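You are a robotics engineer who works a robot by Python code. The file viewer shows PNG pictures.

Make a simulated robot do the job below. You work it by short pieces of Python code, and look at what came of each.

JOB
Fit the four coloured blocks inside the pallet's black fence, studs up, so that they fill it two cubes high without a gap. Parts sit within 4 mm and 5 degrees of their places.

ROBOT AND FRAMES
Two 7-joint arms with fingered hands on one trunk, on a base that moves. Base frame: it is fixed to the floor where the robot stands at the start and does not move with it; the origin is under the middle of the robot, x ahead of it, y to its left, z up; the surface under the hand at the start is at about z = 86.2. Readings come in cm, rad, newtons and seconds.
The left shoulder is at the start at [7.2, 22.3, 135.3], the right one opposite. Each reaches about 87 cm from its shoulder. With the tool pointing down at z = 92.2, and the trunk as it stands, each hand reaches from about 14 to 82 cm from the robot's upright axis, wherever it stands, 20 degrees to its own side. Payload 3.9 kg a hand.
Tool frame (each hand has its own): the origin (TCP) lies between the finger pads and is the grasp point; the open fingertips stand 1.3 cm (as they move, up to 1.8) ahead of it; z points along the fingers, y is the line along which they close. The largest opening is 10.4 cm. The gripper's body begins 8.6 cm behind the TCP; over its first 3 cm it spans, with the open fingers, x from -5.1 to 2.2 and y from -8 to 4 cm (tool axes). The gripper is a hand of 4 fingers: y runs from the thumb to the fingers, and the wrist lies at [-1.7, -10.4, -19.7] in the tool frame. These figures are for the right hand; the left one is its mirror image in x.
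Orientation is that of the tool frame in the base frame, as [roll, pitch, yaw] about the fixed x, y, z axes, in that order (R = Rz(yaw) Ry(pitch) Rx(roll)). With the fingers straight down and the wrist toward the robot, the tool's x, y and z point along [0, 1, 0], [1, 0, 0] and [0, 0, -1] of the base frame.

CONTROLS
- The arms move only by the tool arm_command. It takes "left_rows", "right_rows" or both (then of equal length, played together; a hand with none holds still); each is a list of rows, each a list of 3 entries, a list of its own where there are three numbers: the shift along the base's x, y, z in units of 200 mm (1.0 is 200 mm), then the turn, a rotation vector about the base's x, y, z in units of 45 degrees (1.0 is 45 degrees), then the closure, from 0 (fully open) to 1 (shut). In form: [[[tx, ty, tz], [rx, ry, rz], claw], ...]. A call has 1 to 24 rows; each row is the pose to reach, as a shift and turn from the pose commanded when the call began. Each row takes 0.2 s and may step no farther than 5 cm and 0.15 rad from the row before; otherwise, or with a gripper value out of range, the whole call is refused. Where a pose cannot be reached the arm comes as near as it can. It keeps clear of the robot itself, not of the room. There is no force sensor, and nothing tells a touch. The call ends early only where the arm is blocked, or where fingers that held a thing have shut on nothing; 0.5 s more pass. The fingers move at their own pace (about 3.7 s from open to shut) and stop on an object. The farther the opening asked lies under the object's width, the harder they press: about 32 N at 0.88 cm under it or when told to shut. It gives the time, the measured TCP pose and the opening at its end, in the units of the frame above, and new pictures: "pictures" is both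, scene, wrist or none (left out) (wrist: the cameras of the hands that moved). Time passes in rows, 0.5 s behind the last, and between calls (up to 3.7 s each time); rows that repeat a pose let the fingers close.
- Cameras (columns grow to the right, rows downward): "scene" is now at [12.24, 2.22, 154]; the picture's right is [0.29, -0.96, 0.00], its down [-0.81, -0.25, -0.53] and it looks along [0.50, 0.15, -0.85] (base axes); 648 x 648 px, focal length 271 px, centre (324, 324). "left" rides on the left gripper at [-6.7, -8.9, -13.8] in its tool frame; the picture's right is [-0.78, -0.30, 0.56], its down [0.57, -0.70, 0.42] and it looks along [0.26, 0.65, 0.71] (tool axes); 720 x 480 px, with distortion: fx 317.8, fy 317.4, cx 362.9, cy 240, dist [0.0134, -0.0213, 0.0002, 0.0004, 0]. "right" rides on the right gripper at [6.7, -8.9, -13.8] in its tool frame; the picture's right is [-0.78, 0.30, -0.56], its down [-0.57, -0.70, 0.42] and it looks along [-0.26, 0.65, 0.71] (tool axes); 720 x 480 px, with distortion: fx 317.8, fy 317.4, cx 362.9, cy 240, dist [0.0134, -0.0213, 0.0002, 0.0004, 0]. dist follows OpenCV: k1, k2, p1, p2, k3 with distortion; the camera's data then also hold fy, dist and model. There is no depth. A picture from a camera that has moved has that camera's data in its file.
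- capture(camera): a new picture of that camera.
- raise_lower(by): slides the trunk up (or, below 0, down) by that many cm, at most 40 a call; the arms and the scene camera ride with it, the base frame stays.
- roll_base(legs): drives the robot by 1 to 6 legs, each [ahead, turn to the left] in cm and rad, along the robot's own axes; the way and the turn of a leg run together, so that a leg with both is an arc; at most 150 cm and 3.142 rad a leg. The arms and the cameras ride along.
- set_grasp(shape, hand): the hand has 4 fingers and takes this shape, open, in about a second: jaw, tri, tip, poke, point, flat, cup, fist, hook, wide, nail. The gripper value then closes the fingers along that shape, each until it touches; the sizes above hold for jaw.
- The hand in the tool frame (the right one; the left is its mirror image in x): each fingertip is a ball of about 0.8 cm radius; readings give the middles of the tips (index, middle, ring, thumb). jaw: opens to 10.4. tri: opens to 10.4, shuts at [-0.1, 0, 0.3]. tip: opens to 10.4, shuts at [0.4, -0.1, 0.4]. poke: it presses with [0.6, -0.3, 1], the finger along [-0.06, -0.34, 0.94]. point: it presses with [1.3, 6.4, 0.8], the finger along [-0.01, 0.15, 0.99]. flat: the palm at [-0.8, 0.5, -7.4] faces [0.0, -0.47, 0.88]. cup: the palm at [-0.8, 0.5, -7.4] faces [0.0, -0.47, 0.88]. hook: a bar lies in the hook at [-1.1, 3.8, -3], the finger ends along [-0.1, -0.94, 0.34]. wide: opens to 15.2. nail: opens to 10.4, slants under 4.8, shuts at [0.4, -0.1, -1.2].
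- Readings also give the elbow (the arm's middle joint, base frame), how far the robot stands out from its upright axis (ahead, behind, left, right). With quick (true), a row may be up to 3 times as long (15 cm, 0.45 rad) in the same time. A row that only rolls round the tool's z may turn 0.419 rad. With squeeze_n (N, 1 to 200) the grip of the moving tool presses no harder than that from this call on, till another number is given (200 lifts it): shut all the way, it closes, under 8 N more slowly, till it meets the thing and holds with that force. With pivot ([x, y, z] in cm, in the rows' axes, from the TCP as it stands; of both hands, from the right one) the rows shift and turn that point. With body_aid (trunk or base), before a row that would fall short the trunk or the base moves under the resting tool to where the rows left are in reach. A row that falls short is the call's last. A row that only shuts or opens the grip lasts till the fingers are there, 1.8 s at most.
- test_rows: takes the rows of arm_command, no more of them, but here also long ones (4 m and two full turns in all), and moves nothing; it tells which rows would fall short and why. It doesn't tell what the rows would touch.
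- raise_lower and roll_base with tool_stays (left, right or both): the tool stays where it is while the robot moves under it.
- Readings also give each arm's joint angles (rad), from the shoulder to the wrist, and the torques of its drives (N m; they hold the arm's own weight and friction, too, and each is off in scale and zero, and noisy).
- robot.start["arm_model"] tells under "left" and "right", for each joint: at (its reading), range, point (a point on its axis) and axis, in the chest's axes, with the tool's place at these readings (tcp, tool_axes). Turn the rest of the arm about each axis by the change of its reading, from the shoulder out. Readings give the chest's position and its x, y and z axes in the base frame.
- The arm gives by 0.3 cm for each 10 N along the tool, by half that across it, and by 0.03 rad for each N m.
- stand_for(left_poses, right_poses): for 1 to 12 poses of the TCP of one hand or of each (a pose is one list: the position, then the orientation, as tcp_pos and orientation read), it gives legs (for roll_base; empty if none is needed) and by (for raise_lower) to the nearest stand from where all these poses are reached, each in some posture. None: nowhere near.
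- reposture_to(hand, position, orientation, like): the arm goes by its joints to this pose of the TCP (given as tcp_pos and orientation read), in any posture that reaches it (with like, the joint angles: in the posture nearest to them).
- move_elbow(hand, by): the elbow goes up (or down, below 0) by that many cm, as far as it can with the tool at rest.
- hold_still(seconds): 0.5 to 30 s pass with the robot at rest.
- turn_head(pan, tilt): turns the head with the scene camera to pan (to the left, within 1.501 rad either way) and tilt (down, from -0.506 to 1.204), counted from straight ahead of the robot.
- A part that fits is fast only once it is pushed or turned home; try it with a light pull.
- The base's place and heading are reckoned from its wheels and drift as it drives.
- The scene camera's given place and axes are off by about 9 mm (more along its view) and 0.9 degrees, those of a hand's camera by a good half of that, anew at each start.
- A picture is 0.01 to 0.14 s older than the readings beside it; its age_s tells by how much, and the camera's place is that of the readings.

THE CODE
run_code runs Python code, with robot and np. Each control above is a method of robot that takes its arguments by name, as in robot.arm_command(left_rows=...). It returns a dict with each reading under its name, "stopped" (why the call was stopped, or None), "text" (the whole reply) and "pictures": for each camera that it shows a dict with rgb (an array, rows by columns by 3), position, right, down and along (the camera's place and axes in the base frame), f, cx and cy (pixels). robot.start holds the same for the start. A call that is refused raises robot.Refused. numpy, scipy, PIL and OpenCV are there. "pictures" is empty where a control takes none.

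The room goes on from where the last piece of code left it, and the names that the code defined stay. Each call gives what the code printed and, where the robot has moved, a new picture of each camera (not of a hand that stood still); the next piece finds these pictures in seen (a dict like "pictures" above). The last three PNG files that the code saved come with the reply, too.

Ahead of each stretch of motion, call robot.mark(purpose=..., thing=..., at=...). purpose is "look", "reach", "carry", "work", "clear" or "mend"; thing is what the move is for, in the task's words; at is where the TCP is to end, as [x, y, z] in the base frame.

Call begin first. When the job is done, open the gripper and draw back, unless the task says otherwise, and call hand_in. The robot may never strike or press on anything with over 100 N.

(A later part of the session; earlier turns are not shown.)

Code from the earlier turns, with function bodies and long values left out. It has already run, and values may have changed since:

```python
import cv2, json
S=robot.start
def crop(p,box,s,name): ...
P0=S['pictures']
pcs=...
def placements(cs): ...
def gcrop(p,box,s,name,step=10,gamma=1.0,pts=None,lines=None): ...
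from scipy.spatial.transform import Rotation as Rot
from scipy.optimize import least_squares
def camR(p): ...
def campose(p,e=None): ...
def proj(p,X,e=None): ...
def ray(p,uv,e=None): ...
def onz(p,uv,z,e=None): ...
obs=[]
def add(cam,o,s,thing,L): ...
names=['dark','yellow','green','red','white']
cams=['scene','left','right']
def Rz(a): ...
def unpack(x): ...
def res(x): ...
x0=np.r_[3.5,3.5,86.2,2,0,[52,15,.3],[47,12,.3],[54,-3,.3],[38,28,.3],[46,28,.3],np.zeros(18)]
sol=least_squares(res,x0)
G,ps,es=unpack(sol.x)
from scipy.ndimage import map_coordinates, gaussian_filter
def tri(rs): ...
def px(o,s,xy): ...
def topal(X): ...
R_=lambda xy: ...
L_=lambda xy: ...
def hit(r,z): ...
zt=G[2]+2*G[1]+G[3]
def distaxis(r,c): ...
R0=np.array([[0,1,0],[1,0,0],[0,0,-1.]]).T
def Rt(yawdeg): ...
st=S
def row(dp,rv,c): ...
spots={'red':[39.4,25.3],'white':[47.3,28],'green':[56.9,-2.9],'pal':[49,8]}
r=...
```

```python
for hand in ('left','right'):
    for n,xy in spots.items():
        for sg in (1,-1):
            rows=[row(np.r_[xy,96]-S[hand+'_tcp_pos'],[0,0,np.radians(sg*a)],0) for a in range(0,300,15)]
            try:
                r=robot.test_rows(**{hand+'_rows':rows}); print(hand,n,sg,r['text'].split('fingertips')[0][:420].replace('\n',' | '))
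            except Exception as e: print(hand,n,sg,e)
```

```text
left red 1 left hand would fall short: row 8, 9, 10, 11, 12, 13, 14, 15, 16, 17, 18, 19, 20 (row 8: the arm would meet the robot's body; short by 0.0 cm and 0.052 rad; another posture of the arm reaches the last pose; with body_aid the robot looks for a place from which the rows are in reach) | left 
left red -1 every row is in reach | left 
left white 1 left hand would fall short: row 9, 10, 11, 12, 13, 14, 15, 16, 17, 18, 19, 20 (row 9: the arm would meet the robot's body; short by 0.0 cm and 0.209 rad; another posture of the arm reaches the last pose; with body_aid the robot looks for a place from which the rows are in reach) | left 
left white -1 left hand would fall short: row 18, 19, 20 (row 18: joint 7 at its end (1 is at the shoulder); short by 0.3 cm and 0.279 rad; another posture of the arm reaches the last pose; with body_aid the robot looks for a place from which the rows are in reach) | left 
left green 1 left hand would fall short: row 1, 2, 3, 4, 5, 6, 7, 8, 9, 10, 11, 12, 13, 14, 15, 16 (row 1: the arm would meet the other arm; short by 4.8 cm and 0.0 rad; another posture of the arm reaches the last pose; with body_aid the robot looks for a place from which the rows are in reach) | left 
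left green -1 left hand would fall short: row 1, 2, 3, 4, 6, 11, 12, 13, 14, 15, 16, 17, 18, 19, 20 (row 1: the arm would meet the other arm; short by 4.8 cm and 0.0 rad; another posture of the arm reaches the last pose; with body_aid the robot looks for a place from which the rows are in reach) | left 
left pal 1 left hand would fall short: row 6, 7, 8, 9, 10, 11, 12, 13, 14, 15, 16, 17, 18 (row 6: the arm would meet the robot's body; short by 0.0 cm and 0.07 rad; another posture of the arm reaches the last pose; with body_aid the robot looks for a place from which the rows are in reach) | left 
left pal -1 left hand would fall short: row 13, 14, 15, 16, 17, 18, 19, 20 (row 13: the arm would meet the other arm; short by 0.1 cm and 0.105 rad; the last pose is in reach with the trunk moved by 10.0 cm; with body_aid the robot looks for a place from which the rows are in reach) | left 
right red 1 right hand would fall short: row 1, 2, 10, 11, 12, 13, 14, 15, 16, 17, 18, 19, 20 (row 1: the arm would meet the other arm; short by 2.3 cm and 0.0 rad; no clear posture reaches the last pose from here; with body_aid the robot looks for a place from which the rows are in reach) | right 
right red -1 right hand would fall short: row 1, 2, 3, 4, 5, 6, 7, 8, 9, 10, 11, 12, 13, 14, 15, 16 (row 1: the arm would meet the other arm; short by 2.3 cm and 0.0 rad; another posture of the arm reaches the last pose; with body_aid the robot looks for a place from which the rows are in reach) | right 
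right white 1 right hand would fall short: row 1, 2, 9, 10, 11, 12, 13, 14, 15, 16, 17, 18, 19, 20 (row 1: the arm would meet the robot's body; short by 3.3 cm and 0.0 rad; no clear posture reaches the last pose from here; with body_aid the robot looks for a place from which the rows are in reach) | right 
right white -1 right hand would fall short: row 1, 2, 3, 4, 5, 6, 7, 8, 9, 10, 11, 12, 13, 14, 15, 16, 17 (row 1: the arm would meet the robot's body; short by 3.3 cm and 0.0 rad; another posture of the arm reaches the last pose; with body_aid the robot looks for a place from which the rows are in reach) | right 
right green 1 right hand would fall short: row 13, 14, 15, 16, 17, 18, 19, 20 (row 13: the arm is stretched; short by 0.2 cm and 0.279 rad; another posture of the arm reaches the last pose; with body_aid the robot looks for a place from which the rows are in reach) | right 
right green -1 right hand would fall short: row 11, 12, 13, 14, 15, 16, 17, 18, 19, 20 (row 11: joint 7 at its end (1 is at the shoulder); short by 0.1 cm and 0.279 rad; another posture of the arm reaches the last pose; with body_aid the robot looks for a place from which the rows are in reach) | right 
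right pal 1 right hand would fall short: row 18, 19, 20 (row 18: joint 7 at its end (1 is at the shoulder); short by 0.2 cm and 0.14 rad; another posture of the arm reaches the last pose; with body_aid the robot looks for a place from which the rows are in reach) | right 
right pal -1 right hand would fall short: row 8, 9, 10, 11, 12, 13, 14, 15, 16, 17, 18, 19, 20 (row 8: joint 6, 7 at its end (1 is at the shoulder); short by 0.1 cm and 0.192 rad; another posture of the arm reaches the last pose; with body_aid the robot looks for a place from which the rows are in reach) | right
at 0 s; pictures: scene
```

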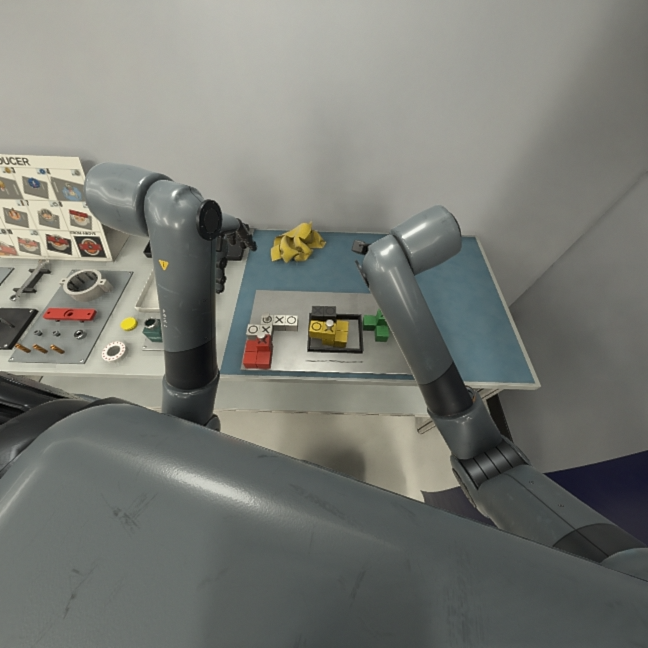

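```python
CELLS={n:[(c-v[0][0],r-v[0][1],l-(1 if n=='white' else 0)) for c,r,l in v] for n,v in pcs.items()}
CELLS['dark']=[(0,0,1),(1,0,1),(0,0,0),(1,0,0)]
CELLS={n:[(-r,-c,l) for c,r,l in v] for n,v in CELLS.items()}   # local X, Y, level
GN=['a','h','z0','sh','g','ro','ri','xl','xw','hr','fx0','fx1','fy0','fy1','fh','fw']
Gd=dict(a=3.34,h=3.32,z0=86.8,sh=2.5,g=0.03,ro=1.25,ri=0.95,xl=1.45,xw=0.2,hr=0.95,fx0=-8.52,fx1=1.78,fy0=-11.93,fy1=1.85,fh=1.9,fw=0.78)
def samples(n):
    """each sample: coefficient matrix on the sizes, tangent, kind, normals of the two faces"""
    out=[]
    def A(**k):
        M=np.zeros((3,len(GN)))
        for key,v in k.items(): M[:,GN.index(key)]=v
        return M
    cs=CELLS[n]; I=np.eye(3,dtype=int); up=np.array([0,0,1.])
    top=max(c[2] for c in cs)
    for c in cs:
        c=np.array(c)
        for i,j,k in [(0,1,2),(0,2,1),(1,2,0)]:
            for si in(-1,1):
                for sj in(-1,1):
                    if any(tuple(c+d) in cs for d in (si*I[i],sj*I[j],si*I[i]+sj*I[j])): continue
                    for t in np.linspace(-.36,.36,6):
                        p=c+.5*si*I[i]+.5*sj*I[j]+t*I[k]+[0,0,.5]; nn=si*I[i]+sj*I[j]
                        out.append((A(a=[p[0],p[1],0],h=[0,0,p[2]],g=[-nn[0],-nn[1],0]),I[k]*1.,'low' if p[2]==0 else 'box',si*I[i]*1.,sj*I[j]*1.))
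        if c[2]==top:
            base=dict(a=[c[0],c[1],0],h=[0,0,top+1])
            isX=((c[0]+c[1])%2==0)!=(n=='white')
            if isX:
                for an in np.radians([45,135,225,315]):
                    u=np.array([np.cos(an),np.sin(an),0]); v=np.cross(up,u)
                    out.append((A(**base,xl=u),v,'mark',up,u))
                    for t in (.45,.62,.8):
                        for s in(-1,1): out.append((A(**base,xl=u*t,xw=v*s),u,'mark',up,v*s))
            else:
                for an in np.arange(16)*np.pi/8:
                    u=np.array([np.cos(an),np.sin(an),0]); v=np.cross(up,u)
                    out.append((A(**base,ro=u),v,'mark',up,u)); out.append((A(**base,ri=u),v,'mark',up,-u))
    if n!='dark':
        for an in np.arange(24)*np.pi/12:
            u=np.array([np.cos(an),np.sin(an),0]); v=np.cross(up,u)
            out.append((A(h=[0,0,top+1],sh=up,hr=u),v,'head',up,u))
    else:
        X,Y=np.eye(3)[:2]
        for t in np.linspace(.05,.95,16):
            for key,nn,al,tg in [('fx0',-X,dict(fy0=Y*t,fy1=Y*(1-t)),Y),('fx1',X,dict(fy0=Y*t,fy1=Y*(1-t)),Y),('fy0',-Y,dict(fx0=X*t,fx1=X*(1-t)),X),('fy1',Y,dict(fx0=X*t,fx1=X*(1-t)),X)]:
                out.append((A(**{key:abs(nn)},**al),tg,'ffloor',-nn,-nn))
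                out.append((A(**{key:abs(nn)},**al,fw=nn,fh=up),tg,'ftop',up,nn))
                out.append((A(**{key:abs(nn)},**al,fw=nn),tg,'ffloor',nn,nn))
    return dict(A=np.array([o[0] for o in out]),T=np.array([o[1] for o in out]),kind=np.array([o[2] for o in out]),n1=np.array([o[3] for o in out]),n2=np.array([o[4] for o in out]))
SM={n:samples(n) for n in CELLS}
def boxes(n,g):
    a,h=g['a'],g['h']; B=[]
    for c in CELLS[n]: B.append(([ (c[0]-.5)*a+g['g'],(c[1]-.5)*a+g['g'],c[2]*h],[(c[0]+.5)*a-g['g'],(c[1]+.5)*a-g['g'],(c[2]+1)*h]))
    if n=='dark':
        x0,x1,y0,y1,H,w=[g[k] for k in('fx0','fx1','fy0','fy1','fh','fw')]
        B+=[([x0-w,y0-w,0],[x0,y1+w,H]),([x1,y0-w,0],[x1+w,y1+w,H]),([x0-w,y0-w,0],[x1+w,y0,H]),([x0-w,y1,0],[x1+w,y1+w,H])]
    return np.array(B,float)
def occluded(X,cam,n,R,t,g,stud=True,grow=-0.02):
    o=(X-t)@R; d=(cam-t)@R-o; occ=np.zeros(len(X),bool)
    for lo,hi in boxes(n,g):
        with np.errstate(all='ignore'):
            t1=(lo-grow-o)/d; t2=(hi+grow-o)/d
        tn=np.minimum(t1,t2).max(1); tf=np.maximum(t1,t2).min(1)
        occ|=(tf>np.maximum(tn,0))&(tn<1)
    if n!='dark':
        top=(max(c[2] for c in CELLS[n])+1)*g['h']; so=np.zeros(len(X),bool)
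        for z,r in [(0.01,.85),(.5,.85),(1,.85),(1.5,.85),(2.1,1.1),(2.5,1.1)]:
            s=(top+z-o[:,2])/d[:,2]; so|=(s>0)&(np.linalg.norm((o+d*s[:,None])[:,:2],axis=1)<r)
        occ|=so&stud
    return occ
# state: POSE[key]=(block, kind, vector); kind 'flat' (x,y,yaw + level) or 'hand' (6 numbers in the tool frame)
POSE={n+'0':dict(n=n,kind='flat',v=ps[n].copy(),lev=0) for n in names}
E={c:es[c].copy() for c in cams}
VIEWS=[]
def tool(st,hand): return Rot.from_euler('xyz',st[hand+'_orientation']).as_matrix(),np.array(st[hand+'_tcp_pos'],float)
def world(key,view,g,v=None):
    P=POSE[key]; v=P['v'] if v is None else v
    if P['kind']=='flat': return Rz(v[2]),np.array([v[0],v[1],g['z0']+P['lev']*g['h']])
    if P['kind']=='free': return Rot.from_rotvec([v[3],v[4],0]).as_matrix()@Rz(v[5]),np.array([v[0],v[1],g['z0']+v[2]])
    Rh,th=tool(view['st'],P['hand'])
    return Rh@R0.T@Rot.from_rotvec([v[3],v[4],0]).as_matrix()@Rz(v[5]), th+Rh@R0.T@v[:3]
def addview(p,cam,st,keys,mask=None):
    V=dict(p=p,cam=cam,st=st,keys=list(keys),de=np.zeros(6),mask=mask,M={},img=gaussian_filter(np.sqrt(p['rgb']/255.)*255,(.6,.6,0)))
    VIEWS.append(V); return V
def colour_ok(n,rgb):
    r,g,b=rgb.T+1
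    if n=='red': return r>1.5*g
    if n=='green': return g>1.22*r
    if n=='yellow': return (r>1.45*b)&(g>1.3*b)&(r>g*.95)
    return np.ones(len(r),bool)
def measure(V,rad=3,only=None):
    gv=np.array([Gd[k] for k in GN]); e=E[V['cam']]+V['de']; p=V['p']; cam=campose(p,e)[1]; H,W=p['rgb'].shape[:2]
    for key in V['keys']:
        if only and key not in only: continue
        n=POSE[key]['n']; s=SM[n]; R,t=world(key,V,Gd); X=(s['A']@gv)@R.T+t
        d=cam-X; d/=np.linalg.norm(d,axis=1)[:,None]
        c1=((s['n1']@R.T)*d).sum(1); c2=((s['n2']@R.T)*d).sum(1); k=s['kind']
        sil=(c1*c2<0)&(np.maximum(c1,c2)>.12)&(np.minimum(c1,c2)<-.02)
        ok=np.where(np.isin(k,['mark','ffloor']),c1>.15,sil)
        for k2 in V['keys']:
            R2,t2=world(k2,V,Gd); ok&=~occluded(X,cam,POSE[k2]['n'],R2,t2,Gd,stud=~((k=='head')&(k2==key)),grow=-0.02 if k2==key else 0.03)
        uv=proj(p,X,e); tg=proj(p,X+.05*s['T']@R.T,e)-uv; tg/=np.linalg.norm(tg,axis=1)[:,None]; nr=np.c_[-tg[:,1],tg[:,0]]
        outv=np.where(np.isin(k,['mark','ffloor'])[:,None],s['n2'],s['n1']+s['n2'])
        nr*=np.sign(((proj(p,X+.05*outv@R.T,e)-uv)*nr).sum(1))[:,None]
        ok&=(uv[:,0]>4)&(uv[:,0]<W-5)&(uv[:,1]>4)&(uv[:,1]<H-5)&((X-cam)@camR(p)[:,2]>3)
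        if V['mask'] is not None: ok&=~V['mask'][np.clip(uv[:,1].astype(int),0,H-1),np.clip(uv[:,0].astype(int),0,W-1)]
        if V['cam']=='scene': ok&=k!='mark'
        idx=np.where(ok)[0]; ts=np.arange(-rad-.5,rad+.51,.25); M=[]
        for i in idx:
            q=uv[i]+ts[:,None,None]*nr[i]+np.array([-1,0,1])[None,:,None]*tg[i]*(.5 if k[i] in('mark','head') else 1)
            pr=np.stack([map_coordinates(V['img'][...,c],[q[...,1],q[...,0]],order=1,mode='nearest').mean(1) for c in range(3)],1)
            df=pr[4:]-pr[:-4]; tt=ts[2:-2]
            gr=df.sum(1)/3**.5 if k[i] in('mark','ffloor','ftop') else np.linalg.norm(df,axis=1)
            j=np.argmax(gr*np.exp(-(tt/rad)**2/2))
            while 0<j<len(gr)-1 and max(gr[j-1],gr[j+1])>gr[j]: j+=1 if gr[j+1]>gr[j-1] else -1
            if j in(0,len(gr)-1) or gr[j]<4: continue
            o=tt[j]+.25*.5*(gr[j-1]-gr[j+1])/(gr[j-1]-2*gr[j]+gr[j+1]-1e-9)
            m=uv[i]+o*nr[i]
            if k[i] in('box','low','mark'):
                w=np.round(m+nr[i]*(2 if k[i]=='mark' else -2)).astype(int)
                if not colour_ok(n,p['rgb'][np.clip(w[1],0,H-1),np.clip(w[0],0,W-1)][None].astype(float))[0]: continue
            M.append((i,*m,*nr[i],(0.5 if k[i] in('low','head') else 1)*min(1,gr[j]/12)))
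        V['M'][key]=np.array(M).reshape(-1,6)
def vres(V,g,e,pv):
    gv=np.array([g[k] for k in GN]); r=[]
    for key,M in V['M'].items():
        if not len(M) or key not in V['keys']: continue
        R,t=world(key,V,g,pv.get(key)); X=(SM[POSE[key]['n']]['A'][M[:,0].astype(int)]@gv)@R.T+t
        r.append(((proj(V['p'],X,e)-M[:,1:3])*M[:,3:5]).sum(1)*M[:,5])
    return np.concatenate(r) if r else np.zeros(0)
EXTRA=[]
def fit(views,keys,gk=(),ck=(),de=True):
    x0=np.concatenate([[Gd[k] for k in gk]]+[POSE[k]['v'] for k in keys]+[E[c] for c in ck]+([V['de'] for V in views] if de else []))
    def un(x):
        g=dict(Gd); i=0
        for k in gk: g[k]=x[i]; i+=1
        pv={}
        for k in keys: m=len(POSE[k]['v']); pv[k]=x[i:i+m]; i+=m
        e=dict(E)
        for c in ck: e[c]=x[i:i+6]; i+=6
        return g,pv,e,([x[i+6*j:i+6*j+6] for j in range(len(views))] if de else [V['de'] for V in views])
    def f(x):
        g,pv,e,des=un(x); r=[]
        for V,d in zip(views,des):
            q=vres(V,g,e[V['cam']]+d,pv)/0.5
            r+=[0.6*np.sign(q)*np.sqrt(np.log1p(q*q)), d/np.r_[[.04]*3,[.001]*3]]
        for c in ck:
            s=1 if c=='scene' else .55
            r.append(e[c]/np.r_[[.6*s]*3,[.01*s]*3])
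        r.append([(g['z0']-86.6)/1])
        for k in keys: r.append((pv[k]-POSE[k]['v'])*0.3)
        for fn in EXTRA: r.append(fn(g,pv,e))
        return np.concatenate(r)
    s=least_squares(f,x0,x_scale='jac',max_nfev=25)
    g,pv,e,des=un(s.x); Gd.update(g); E.update(e)
    for k in keys: POSE[k]['v']=pv[k]
    for V,d in zip(views,des): V['de']=d
    sd=np.sqrt(np.diag(np.linalg.pinv(s.jac.T@s.jac)))
    return un(sd)
def show(V,name,box=None,s=None,gamma=.7):
    gv=np.array([Gd[k] for k in GN]); e=E[V['cam']]+V['de']; pts=[]
    for key,M in V['M'].items():
        if not len(M) or key not in V['keys']: continue
        R,t=world(key,V,Gd); pts.append(proj(V['p'],(SM[POSE[key]['n']]['A'][M[:,0].astype(int)]@gv)@R.T+t,e))
    pts=np.concatenate(pts); H,W=V['p']['rgb'].shape[:2]
    if box is None: box=(max(0,int(pts[:,0].min())-15),max(0,int(pts[:,1].min())-15),min(W,int(pts[:,0].max())+15),min(H,int(pts[:,1].max())+15))
    if s is None: s=min(1200/(box[2]-box[0]),1000/(box[3]-box[1]))
    gcrop(V['p'],box,s,name,step=20,gamma=gamma,pts=pts)
K0=[n+'0' for n in names]
for c in cams: addview(P0[c],c,S,K0)
m=np.zeros((648,648),np.uint8); cv2.fillPoly(m,[np.array([[368,290],[400,345],[440,345],[440,290]])],1); VIEWS[0]['mask']=m>0
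for it in range(3):
    for V in VIEWS: measure(V,2.5 if it==0 else 2)
    sd=fit(VIEWS,K0,GN,cams)
def rep(keys=()):
    print({k:round(float(v),3) for k,v in Gd.items()}); print(E)
    for k in keys: print(k,POSE[k]['v'],np.degrees(POSE[k]['v'][-1]).round(2))
rep(K0)
for V,nm in zip(VIEWS,'abc'):
    print(np.median(abs(vres(V,Gd,E[V['cam']]+V['de'],{})))); show(V,nm+'.png')
```

```text
{'a': 3.392, 'h': 3.4, 'z0': 86.922, 'sh': 2.485, 'g': 0.08, 'ro': 1.299, 'ri': 0.931, 'xl': 1.499, 'xw': 0.245, 'hr': 0.894, 'fx0': -8.457, 'fx1': 1.775, 'fy0': -11.984, 'fy1': 1.761, 'fh': 1.996, 'fw': 0.718}
{'scene': array([ 0.572,  0.055, -0.487,  0.002,  0.016, -0.011]), 'left': array([ 0.084, -0.143,  0.166, -0.005, -0.005,  0.006]), 'right': array([-0.299, -0.047, -0.139, -0.002,  0.001,  0.001])}
dark0 [52.334 14.676  0.278] 15.92
yellow0 [47.972 10.075  0.169] 9.67
green0 [56.947 -2.969  0.243] 13.93
red0 [39.515 25.098  0.289] 16.58
white0 [47.371 27.855  0.277] 15.88
0.18957774944531378
0.13010439816216068
0.11169249135118833
at 0 s; pictures: a.png, b.png, c.png
```

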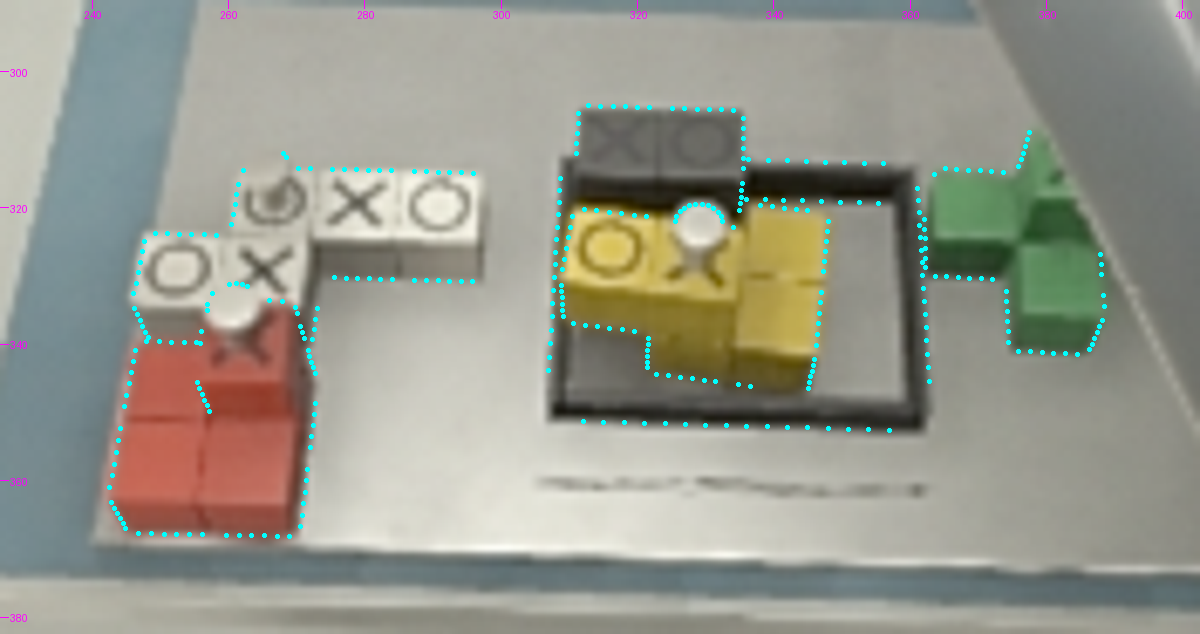

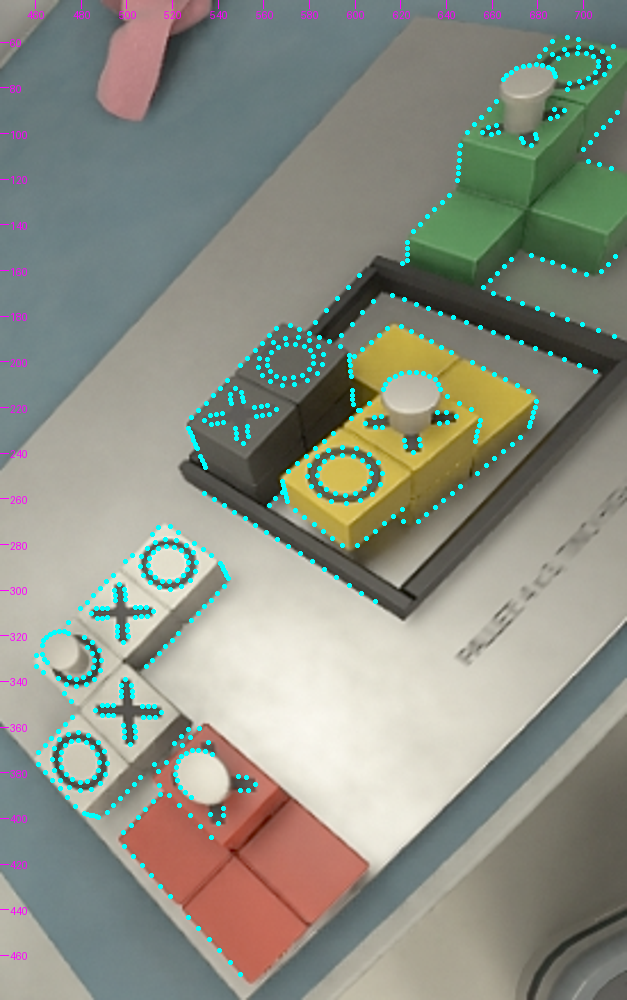

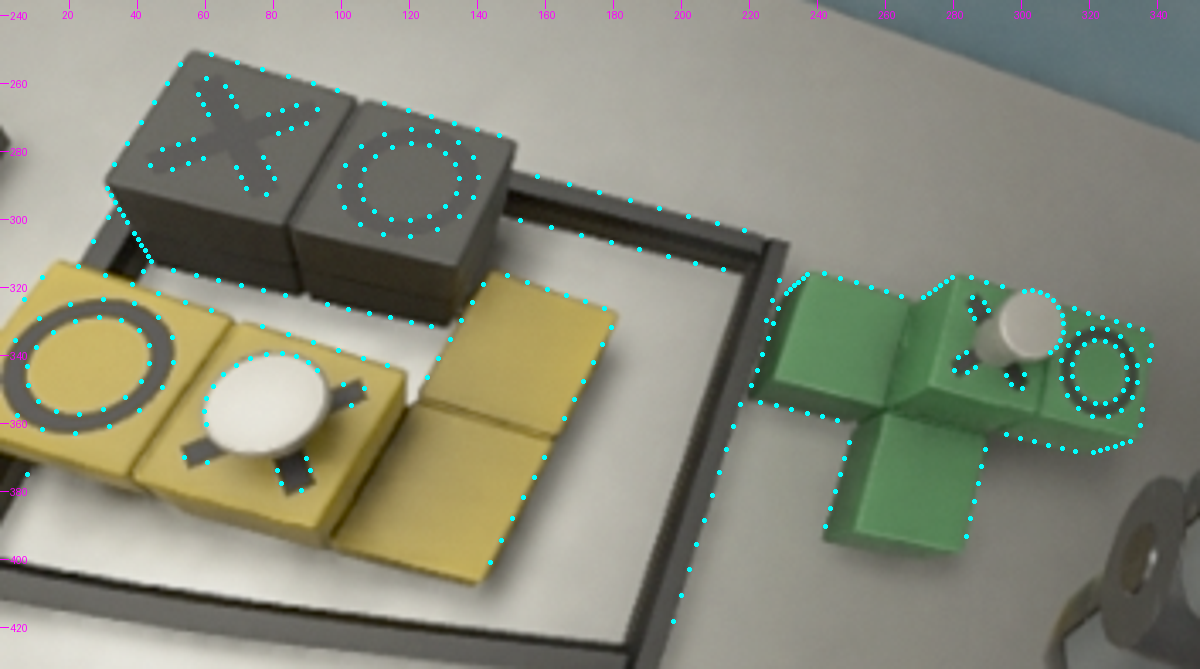

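```python
Gd.update(a=3.4,h=3.4,sh=2.5)
GK=[k for k in GN if k not in('a','h','sh')]
for V in VIEWS: measure(V,2)
sd=fit(VIEWS,K0,GK,cams); rep(K0)
def cell(c,r):
    v=POSE['dark0']['v']; return (Rz(v[2])@[-r*3.4,-c*3.4,0])[:2]+v[:2]
TG={'red':(0,2,180),'green':(2,2,180),'yellow':(3,1,90),'white':(2,1,180)}
for n in TG: print(n,cell(*TG[n][:2]))
def T(hand,xy,z,yaw): return row(np.r_[xy,z]-S[hand+'_tcp_pos'],[0,0,np.radians(yaw)],0.6)
def trial(L,park=([52,-25],103,96)):
    Lr=[row([0,0,0],[0,0,0],.6)]+[T('left',*l) for l in L]
    Rr=[T('right',*park)]*len(Lr)
    r=robot.test_rows(left_rows=Lr,right_rows=Rr); print(r['text'].split('fingertips')[0][:300].replace('\n',' | '))
xy=lambda n:POSE[n+'0']['v'][:2]
for y1 in (-135,-150):
  for y2 in (45,30,15,0):
    print(y1,y2,end=': ')
    trial([(xy('red'),102,y1),(xy('red'),95,y1),(xy('red'),104,y1),(cell(0,2),104,y1+180),(cell(0,2),95,y1+180),(cell(0,2),102,y1+180),(xy('green'),102,y2),(xy('green'),95,y2),(xy('green'),105,y2),(cell(2,2),105,y2-180),(cell(2,2),95,y2-180),(cell(2,2),102,y2-180)])
trial([(xy('white'),100,-119),(xy('white'),92,-119),(xy('white'),103,-119),(cell(2,1),103,61),(cell(2,1),95,61),(cell(2,1),105,61)])
# table edges
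for uv in [(538,386),(476,233),(255,229),(222,375)]: print(onz(P0['scene'],uv,86.3,E['scene']))
print('pink',onz(P0['right'],(360,185),87.5,E['right']))
```

```text
{'a': 3.4, 'h': 3.4, 'z0': 86.84, 'sh': 2.5, 'g': 0.08, 'ro': 1.302, 'ri': 0.933, 'xl': 1.502, 'xw': 0.245, 'hr': 0.894, 'fx0': -8.476, 'fx1': 1.774, 'fy0': -12.006, 'fy1': 1.762, 'fh': 1.986, 'fw': 0.726}
{'scene': array([ 0.566,  0.069, -0.568,  0.002,  0.017, -0.012]), 'left': array([ 0.069, -0.13 ,  0.167, -0.005, -0.005,  0.006]), 'right': array([-0.288, -0.045, -0.114, -0.002,  0.001,  0.001])}
dark0 [52.377 14.678  0.278] 15.92
yellow0 [48.005 10.067  0.169] 9.67
green0 [57.    -3.007  0.243] 13.95
red0 [39.527 25.124  0.29 ] 16.59
white0 [47.398 27.889  0.277] 15.89
red [45.838 12.813]
green [47.703  6.274]
yellow [51.905  3.937]
white [50.973  7.207]
-135 45: every row is in reach | left 
-135 30: every row is in reach | left 
-135 15: every row is in reach | left 
-135 0: every row is in reach | left 
-150 45: every row is in reach | left 
-150 30: every row is in reach | left 
-150 15: every row is in reach | left 
-150 0: every row is in reach | left 
left hand would fall short: row 7 (row 7: the arm would meet the robot's body; short by 2.5 cm and 0.0 rad; the last pose is in reach with the trunk moved by -15.0 cm; with body_aid the robot looks for a place from which the rows are in reach) | left 
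[ 51.969 -46.57   86.3  ]
[109.821 -30.279  86.3  ]
[85.298 49.86  86.3  ]
[29.738 33.651 86.3  ]
pink [88.606 -3.633 87.5  ]
at 0 s; pictures: scene
```

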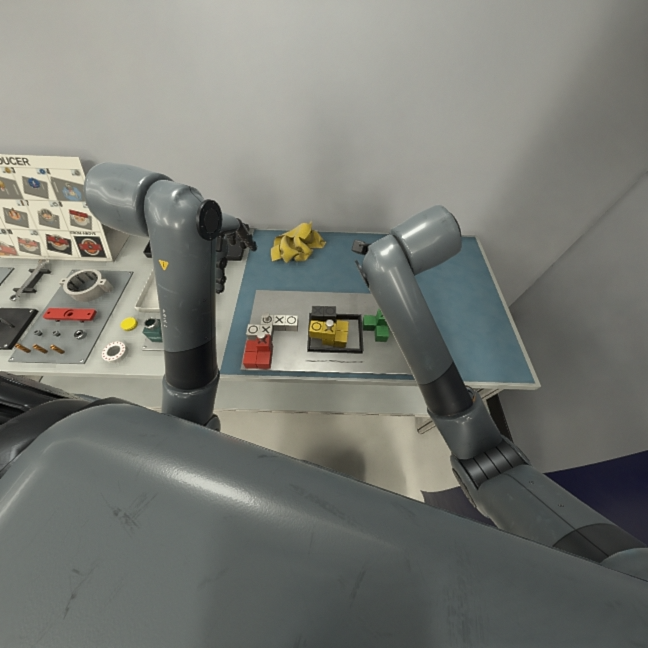

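```python
CMD={h:dict(p=np.array(S[h+'_tcp_pos'],float),R=R0.copy(),c=0.) for h in('left','right')}
def mkrows(h,path): 
    rows=[];prev=np.zeros(3)
    for p,R,c in path:
        rv=Rot.from_matrix(R@CMD[h]['R'].T).as_rotvec(); n=np.linalg.norm(rv)
        if n>1 and np.linalg.norm(rv*(1-2*np.pi/n)-prev)<np.linalg.norm(rv-prev): rv=rv*(1-2*np.pi/n)
        prev=rv; rows.append(row(p-CMD[h]['p'],rv,c))
    return rows
def yawof(R): M=R@R0.T; return np.degrees(np.arctan2(M[1,0],M[0,0]))
def status(hs=('left','right')):
    print('t',st['time_s'],'stopped',st['stopped'],'chest',st['chest position'],st['robot x, y, heading'])
    for h in hs:
        R,t=tool(st,h); print(h,t,'yaw %.2f'%yawof(R),'err',t-CMD[h]['p'],np.degrees(Rot.from_matrix(R@CMD[h]['R'].T).as_rotvec()),'w',st[h+'_grip_width'],'\n  tips',st[h+'_fingertips'],'\n  q',st[h+'_joint angles'],'tau',st[h+'_joint torques'])
def play(test=False,**kw):
    global st
    paths={h:list(kw.pop(h)) for h in('left','right') if h in kw}
    N=max(len(p) for p in paths.values())
    for p in paths.values(): p+=[p[-1]]*(N-len(p))
    k=int(np.ceil(N/24)); cuts=np.linspace(0,N,k+1).round().astype(int)
    if test:
        idx=np.unique(np.linspace(0,N-1,min(N,24)).round().astype(int))
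        print(robot.test_rows(**{h+'_rows':mkrows(h,[p[i] for i in idx]) for h,p in paths.items()})['text']); return
    for a,b in zip(cuts[:-1],cuts[1:]):
        st=robot.arm_command(**{h+'_rows':mkrows(h,p[a:b]) for h,p in paths.items()},**kw)
        for h,p in paths.items(): CMD[h]=dict(p=np.array(p[b-1][0]),R=p[b-1][1],c=p[b-1][2])
        if st['stopped'] or 'short' in st['text']: print(st['text']); break
    status(paths)
def ease(s,a=0,b=1,r=.25):
    s=np.clip((s-a)/(b-a),0,1); v=1/(1-r)
    return np.where(s<r,v*s*s/2/r,np.where(s>1-r,1-v*(1-s)**2/2/r,v*(s-r/2)))
def line(h,p,R=None,c=None,n=6,start=None):
    C=start or CMD[h]; R=C['R'] if R is None else R; c=C['c'] if c is None else c
    rv=Rot.from_matrix(R@C['R'].T).as_rotvec()
    return [(C['p']+(np.array(p)-C['p'])*e,Rot.from_rotvec(rv*e).as_matrix()@C['R'],c) for e in ease(np.arange(1,n+1)/n)]
def check(h,path):
    P=[(CMD[h]['p'],CMD[h]['R'],0)]+list(path)
    print(h,len(path),'max step',max(np.linalg.norm(a[0]-b[0]) for a,b in zip(P,P[1:])),max(Rot.from_matrix(a[1]@b[1].T).magnitude() for a,b in zip(P,P[1:])))
tgt=np.r_[xy('yellow')+[-.1,.2],99.0]
robot.mark(purpose='reach',thing='yellow block',at=[float(tgt[0]),float(tgt[1]),95.3])
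st=robot.set_grasp(shape='tri',hand='right'); print(st['right_fingertips'])
play(right=line('right',tgt,Rt(-15),0.6,n=11))
```

```text
[[1.22, 5.89, 0.31], [-1.13, 6.04, 0.33], [-3.0, -0.7, -5.11], [0.08, -5.98, 0.07]]
t 3.5 stopped None chest [0.02, 0.09, 135.36] [0.16, -0.19, 0.004]
right [48.05 10.26 98.92] yaw -15.11 err [ 0.145 -0.007 -0.08 ] [ 0.047 -0.048 -0.114] w 4.12 
  tips [[0.94, 2.93, 0.46], [-1.16, 2.94, 0.39], [-2.98, -0.68, -5.48], [0.03, -2.96, 0.27]] 
  q [0.574, 0.068, -1.138, 1.63, -0.108, -1.74, 1.504] tau [9.73, -5.05, 3.45, 7.45, -1.28, 0.29, 0.19]
at 4 s; pictures: scene, right
```

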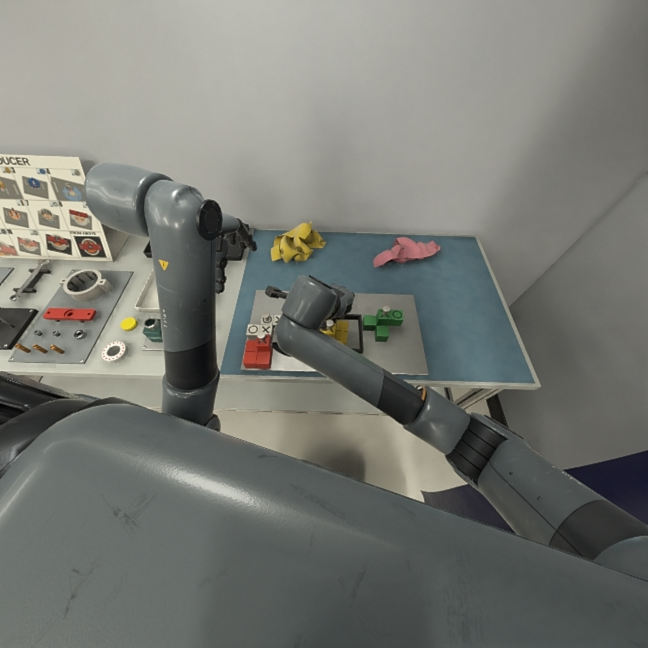

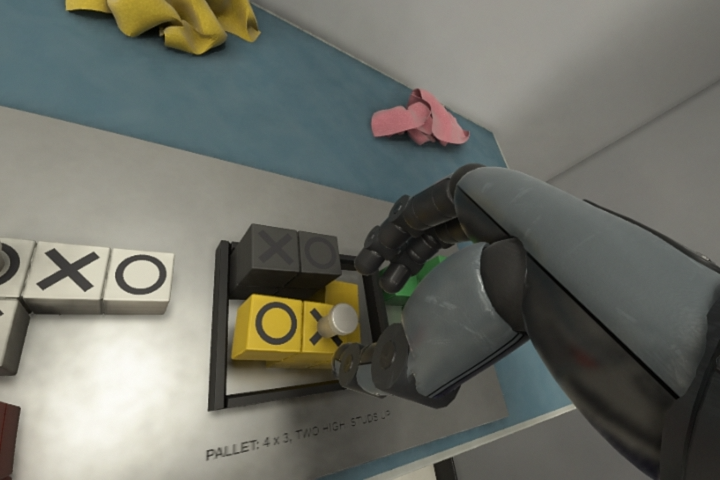

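```python
def handmask(cam):
    m=np.zeros((480,720),np.uint8)
    P=np.array([[352,262],[365,225],[400,190],[475,158],[720,250],[720,480],[635,480],[525,350],[455,412],[385,400],[335,390],[328,350],[375,338],[400,318],[400,298],[380,296]])
    if cam=='left': P[:,0]=726-P[:,0]; P[P[:,0]<10,0]=0
    cv2.fillPoly(m,[P],1); return m>0
def tipsover(V,hand,name,box,s=6,gamma=.55):
    R,t=tool(V['st'],hand); e=E[V['cam']]+V['de']; cam=campose(V['p'],e)[1]; pts=[]
    for tip in V['st'][hand+'_fingertips']:
        c=t+R@tip; d=(c-cam)/np.linalg.norm(c-cam); u=np.cross(d,[0,0,1]); u/=np.linalg.norm(u); v=np.cross(d,u)
        pts+=list(proj(V['p'],[c+.8*(u*np.cos(a)+v*np.sin(a)) for a in np.arange(16)*np.pi/8],e))
    gcrop(V['p'],box,s,name,gamma=gamma,pts=pts)
V=addview(seen['right'],'right',st,K0,handmask('right'))
for rad in (6,4,2):
    measure(V,rad); sd=fit(VIEWS,K0,GK,cams)
rep(K0); print(sd[0]['z0'],sd[1],sd[2]); print([v['de'] for v in VIEWS]); print([np.median(abs(vres(v,Gd,E[v['cam']]+v['de'],{}))) for v in VIEWS])
show(V,'a.png'); tipsover(V,'right','b.png',(300,220,460,400))
```

```text
{'a': 3.4, 'h': 3.4, 'z0': 86.836, 'sh': 2.5, 'g': 0.08, 'ro': 1.303, 'ri': 0.933, 'xl': 1.497, 'xw': 0.244, 'hr': 0.898, 'fx0': -8.483, 'fx1': 1.781, 'fy0': -12.009, 'fy1': 1.774, 'fh': 1.975, 'fw': 0.723}
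{'scene': array([ 0.519,  0.074, -0.577,  0.002,  0.015, -0.013]), 'left': array([-0.001, -0.04 ,  0.148, -0.006, -0.006,  0.005]), 'right': array([-0.365, -0.044, -0.153,  0.001, -0.   ,  0.002])}
dark0 [52.337 14.826  0.279] 15.99
yellow0 [47.968 10.204  0.17 ] 9.76
green0 [56.978 -2.851  0.244] 13.99
red0 [39.461 25.254  0.29 ] 16.63
white0 [47.333 28.033  0.279] 15.97
0.2212827681613762 {'dark0': array([0.178, 0.178, 0.004]), 'yellow0': array([0.18 , 0.181, 0.004]), 'green0': array([0.196, 0.181, 0.005]), 'red0': array([0.178, 0.189, 0.008]), 'white0': array([0.177, 0.181, 0.004])} {'scene': array([0.403, 0.426, 0.243, 0.006, 0.005, 0.004]), 'left': array([0.205, 0.198, 0.201, 0.003, 0.003, 0.003]), 'right': array([0.196, 0.19 , 0.199, 0.003, 0.002, 0.003])}
[array([ 0.002,  0.   , -0.003,  0.   ,  0.   , -0.   ]), array([-0.   , -0.001,  0.002, -0.   , -0.   ,  0.   ]), array([-0.   ,  0.009, -0.009, -0.   ,  0.   , -0.   ]), array([-0.005, -0.009,  0.007,  0.   , -0.   ,  0.   ])]
[np.float64(0.18730177409995752), np.float64(0.13059781898115538), np.float64(0.11495100097617873), np.float64(0.13318093093911965)]
at 4 s; pictures: a.png, b.png
```

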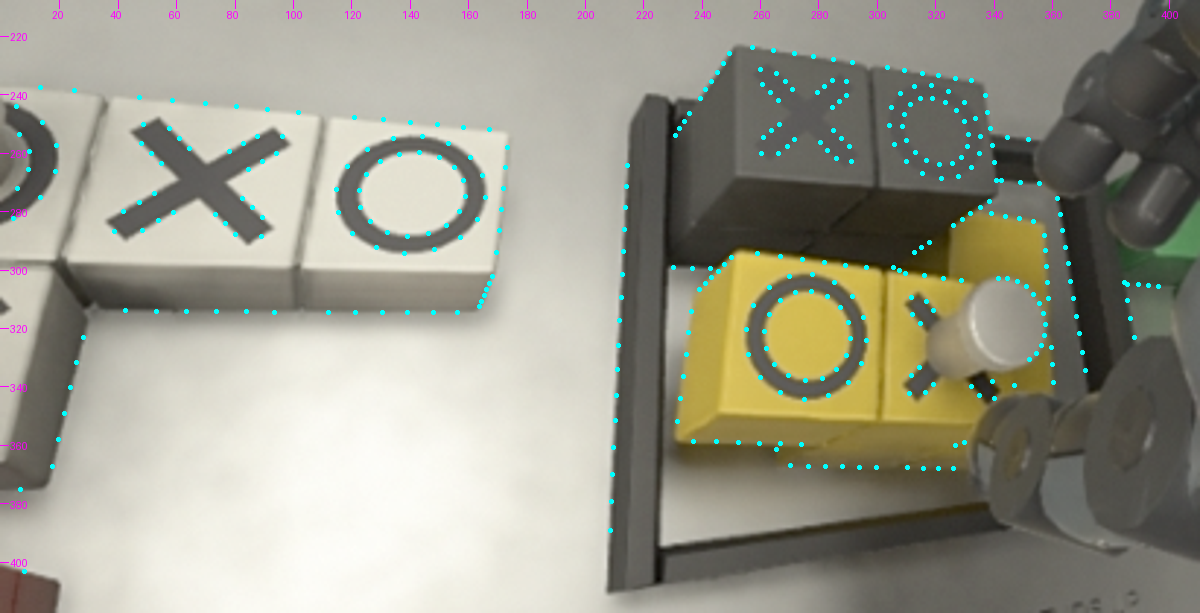

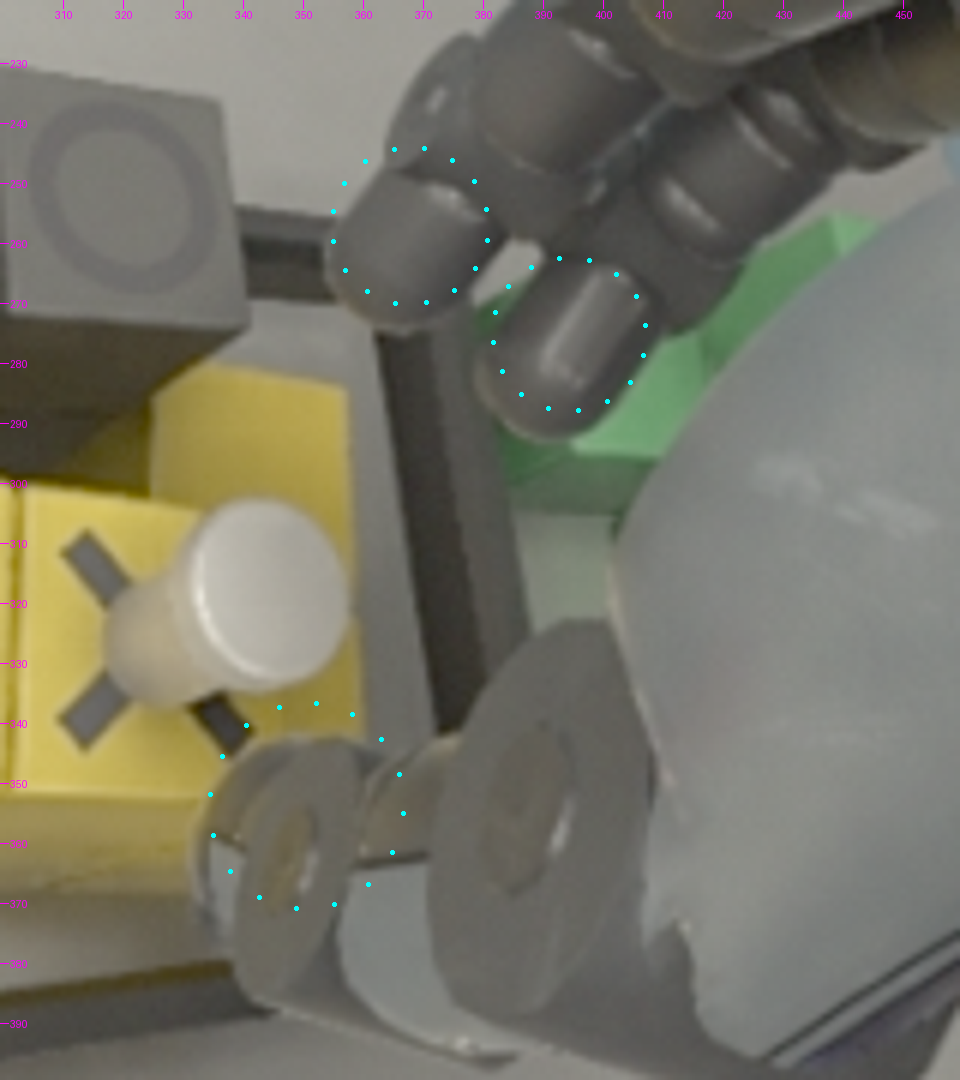

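```python
r=robot.capture(camera='left'); print([k for k in r.keys()][:8])
VL=dict(p=r['pictures']['left'],cam='left',st=st,de=VIEWS[1]['de'])
print(VL['p']['position'],proj(VL['p'],st['right_tcp_pos'],E['left']))
tipsover(VL,'right','a.png',(580,140,720,250),7)
tipsover(VIEWS[1],'left','b.png',(290,190,380,270),10)
tipsover(VIEWS[2],'right','c.png',(350,190,440,270),10)
```

```text
['stopped', 'text', 'taken', 'pictures']
[ 34.53  22.1  129.11] [[624.444 197.111]]
at 4 s; pictures: a.png, b.png, c.png
```

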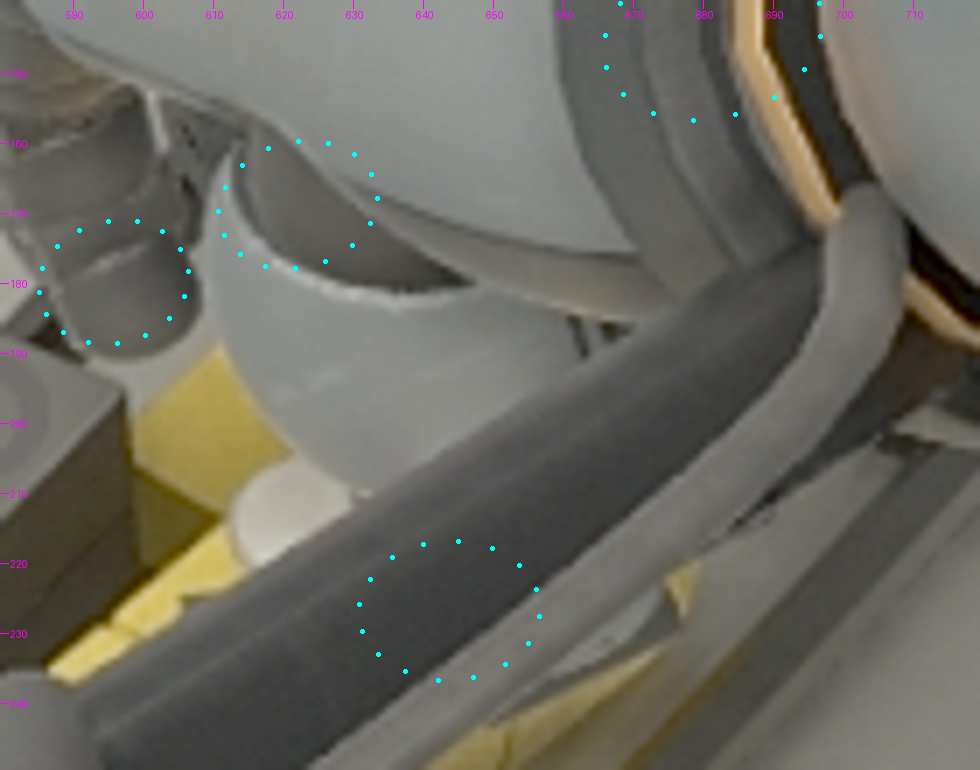

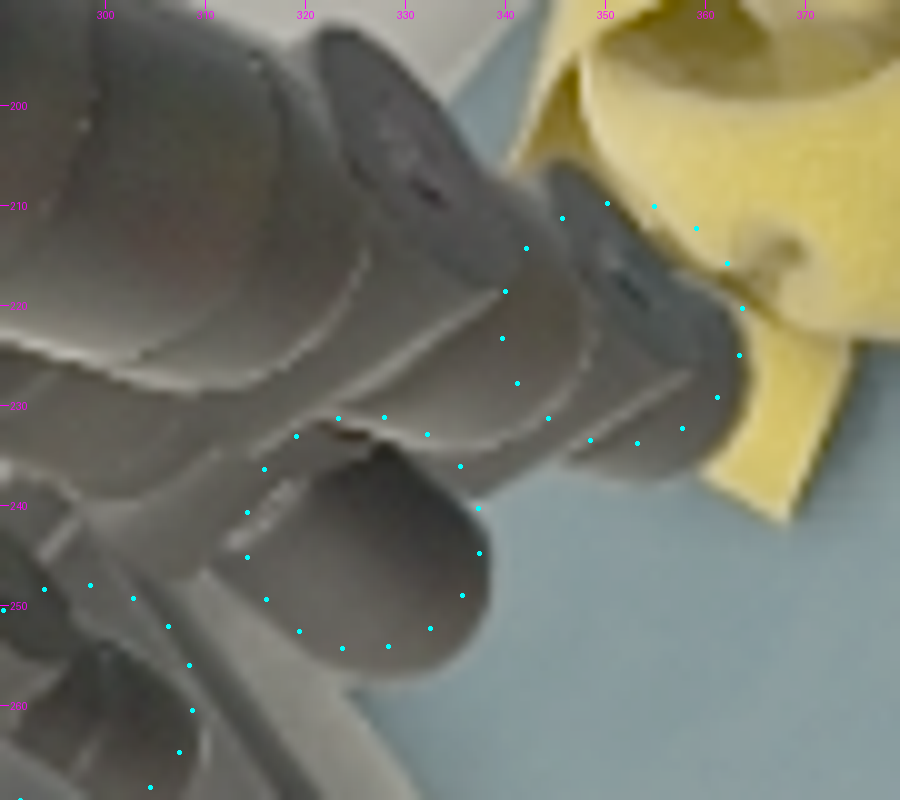

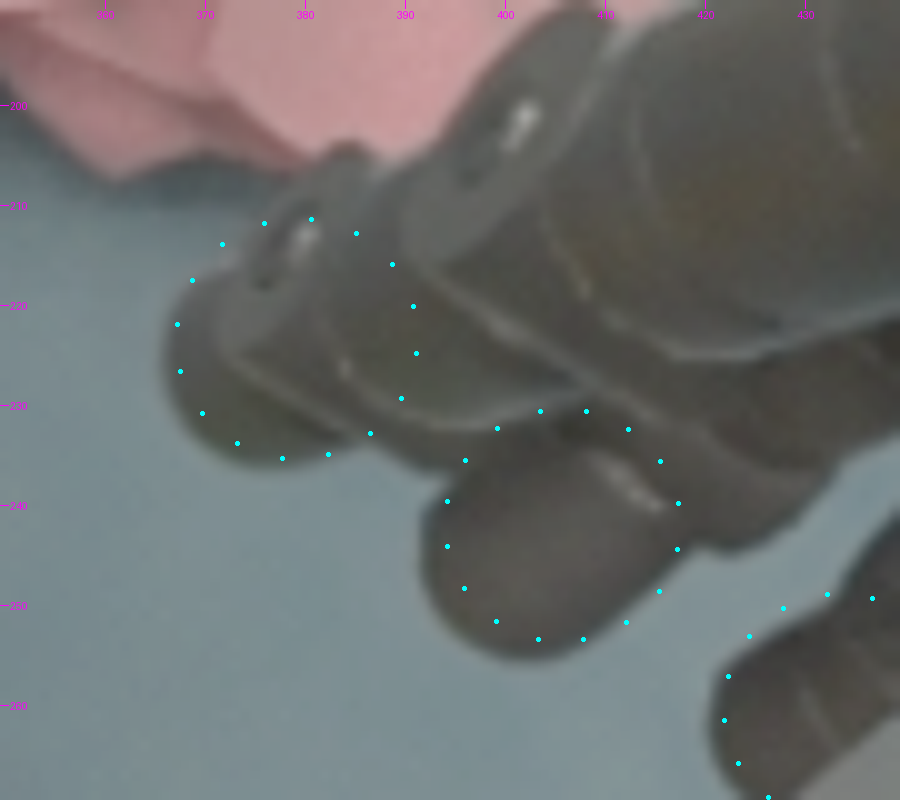

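```python
HE={}
for h in('left','right'):
    R,t=tool(S,h); Rc,tc=campose(P0[h]); HE[h]=(R.T@Rc,R.T@(tc-t)); print(HE[h][1],HE[h][0].T)
def toolfrom(p,h):
    Rc,tc=campose(p); R=Rc@HE[h][0].T; return R,tc-R@HE[h][1]
def stfrom(pics,base=None):
    s=dict(base or st)
    for h in('left','right'):
        if h in pics:
            R,t=toolfrom(pics[h],h); s[h+'_tcp_pos']=t; s[h+'_orientation']=Rot.from_matrix(R).as_euler('xyz')
    return s
R,t=toolfrom(VIEWS[3]['p'],'right'); print(t,yawof(R),st['right_tcp_pos'],CMD['right']['p'])
r=robot.capture(camera='right'); print(r['text'],toolfrom(r['pictures']['right'],'right')[1])
```

```text
[ -6.847  -8.846 -13.835] [[-0.777 -0.296  0.556]
 [ 0.571 -0.702  0.425]
 [ 0.264  0.648  0.714]]
[  6.643  -8.693 -13.814] [[-0.776  0.298 -0.555]
 [-0.573 -0.702  0.424]
 [-0.263  0.647  0.716]]
[47.865 10.201 98.916] -15.229113722439847 [48.05, 10.26, 98.92] [47.905 10.267 99.   ]
taken [47.865 10.201 98.916]
at 4 s; pictures: none, as the robot has not moved
```

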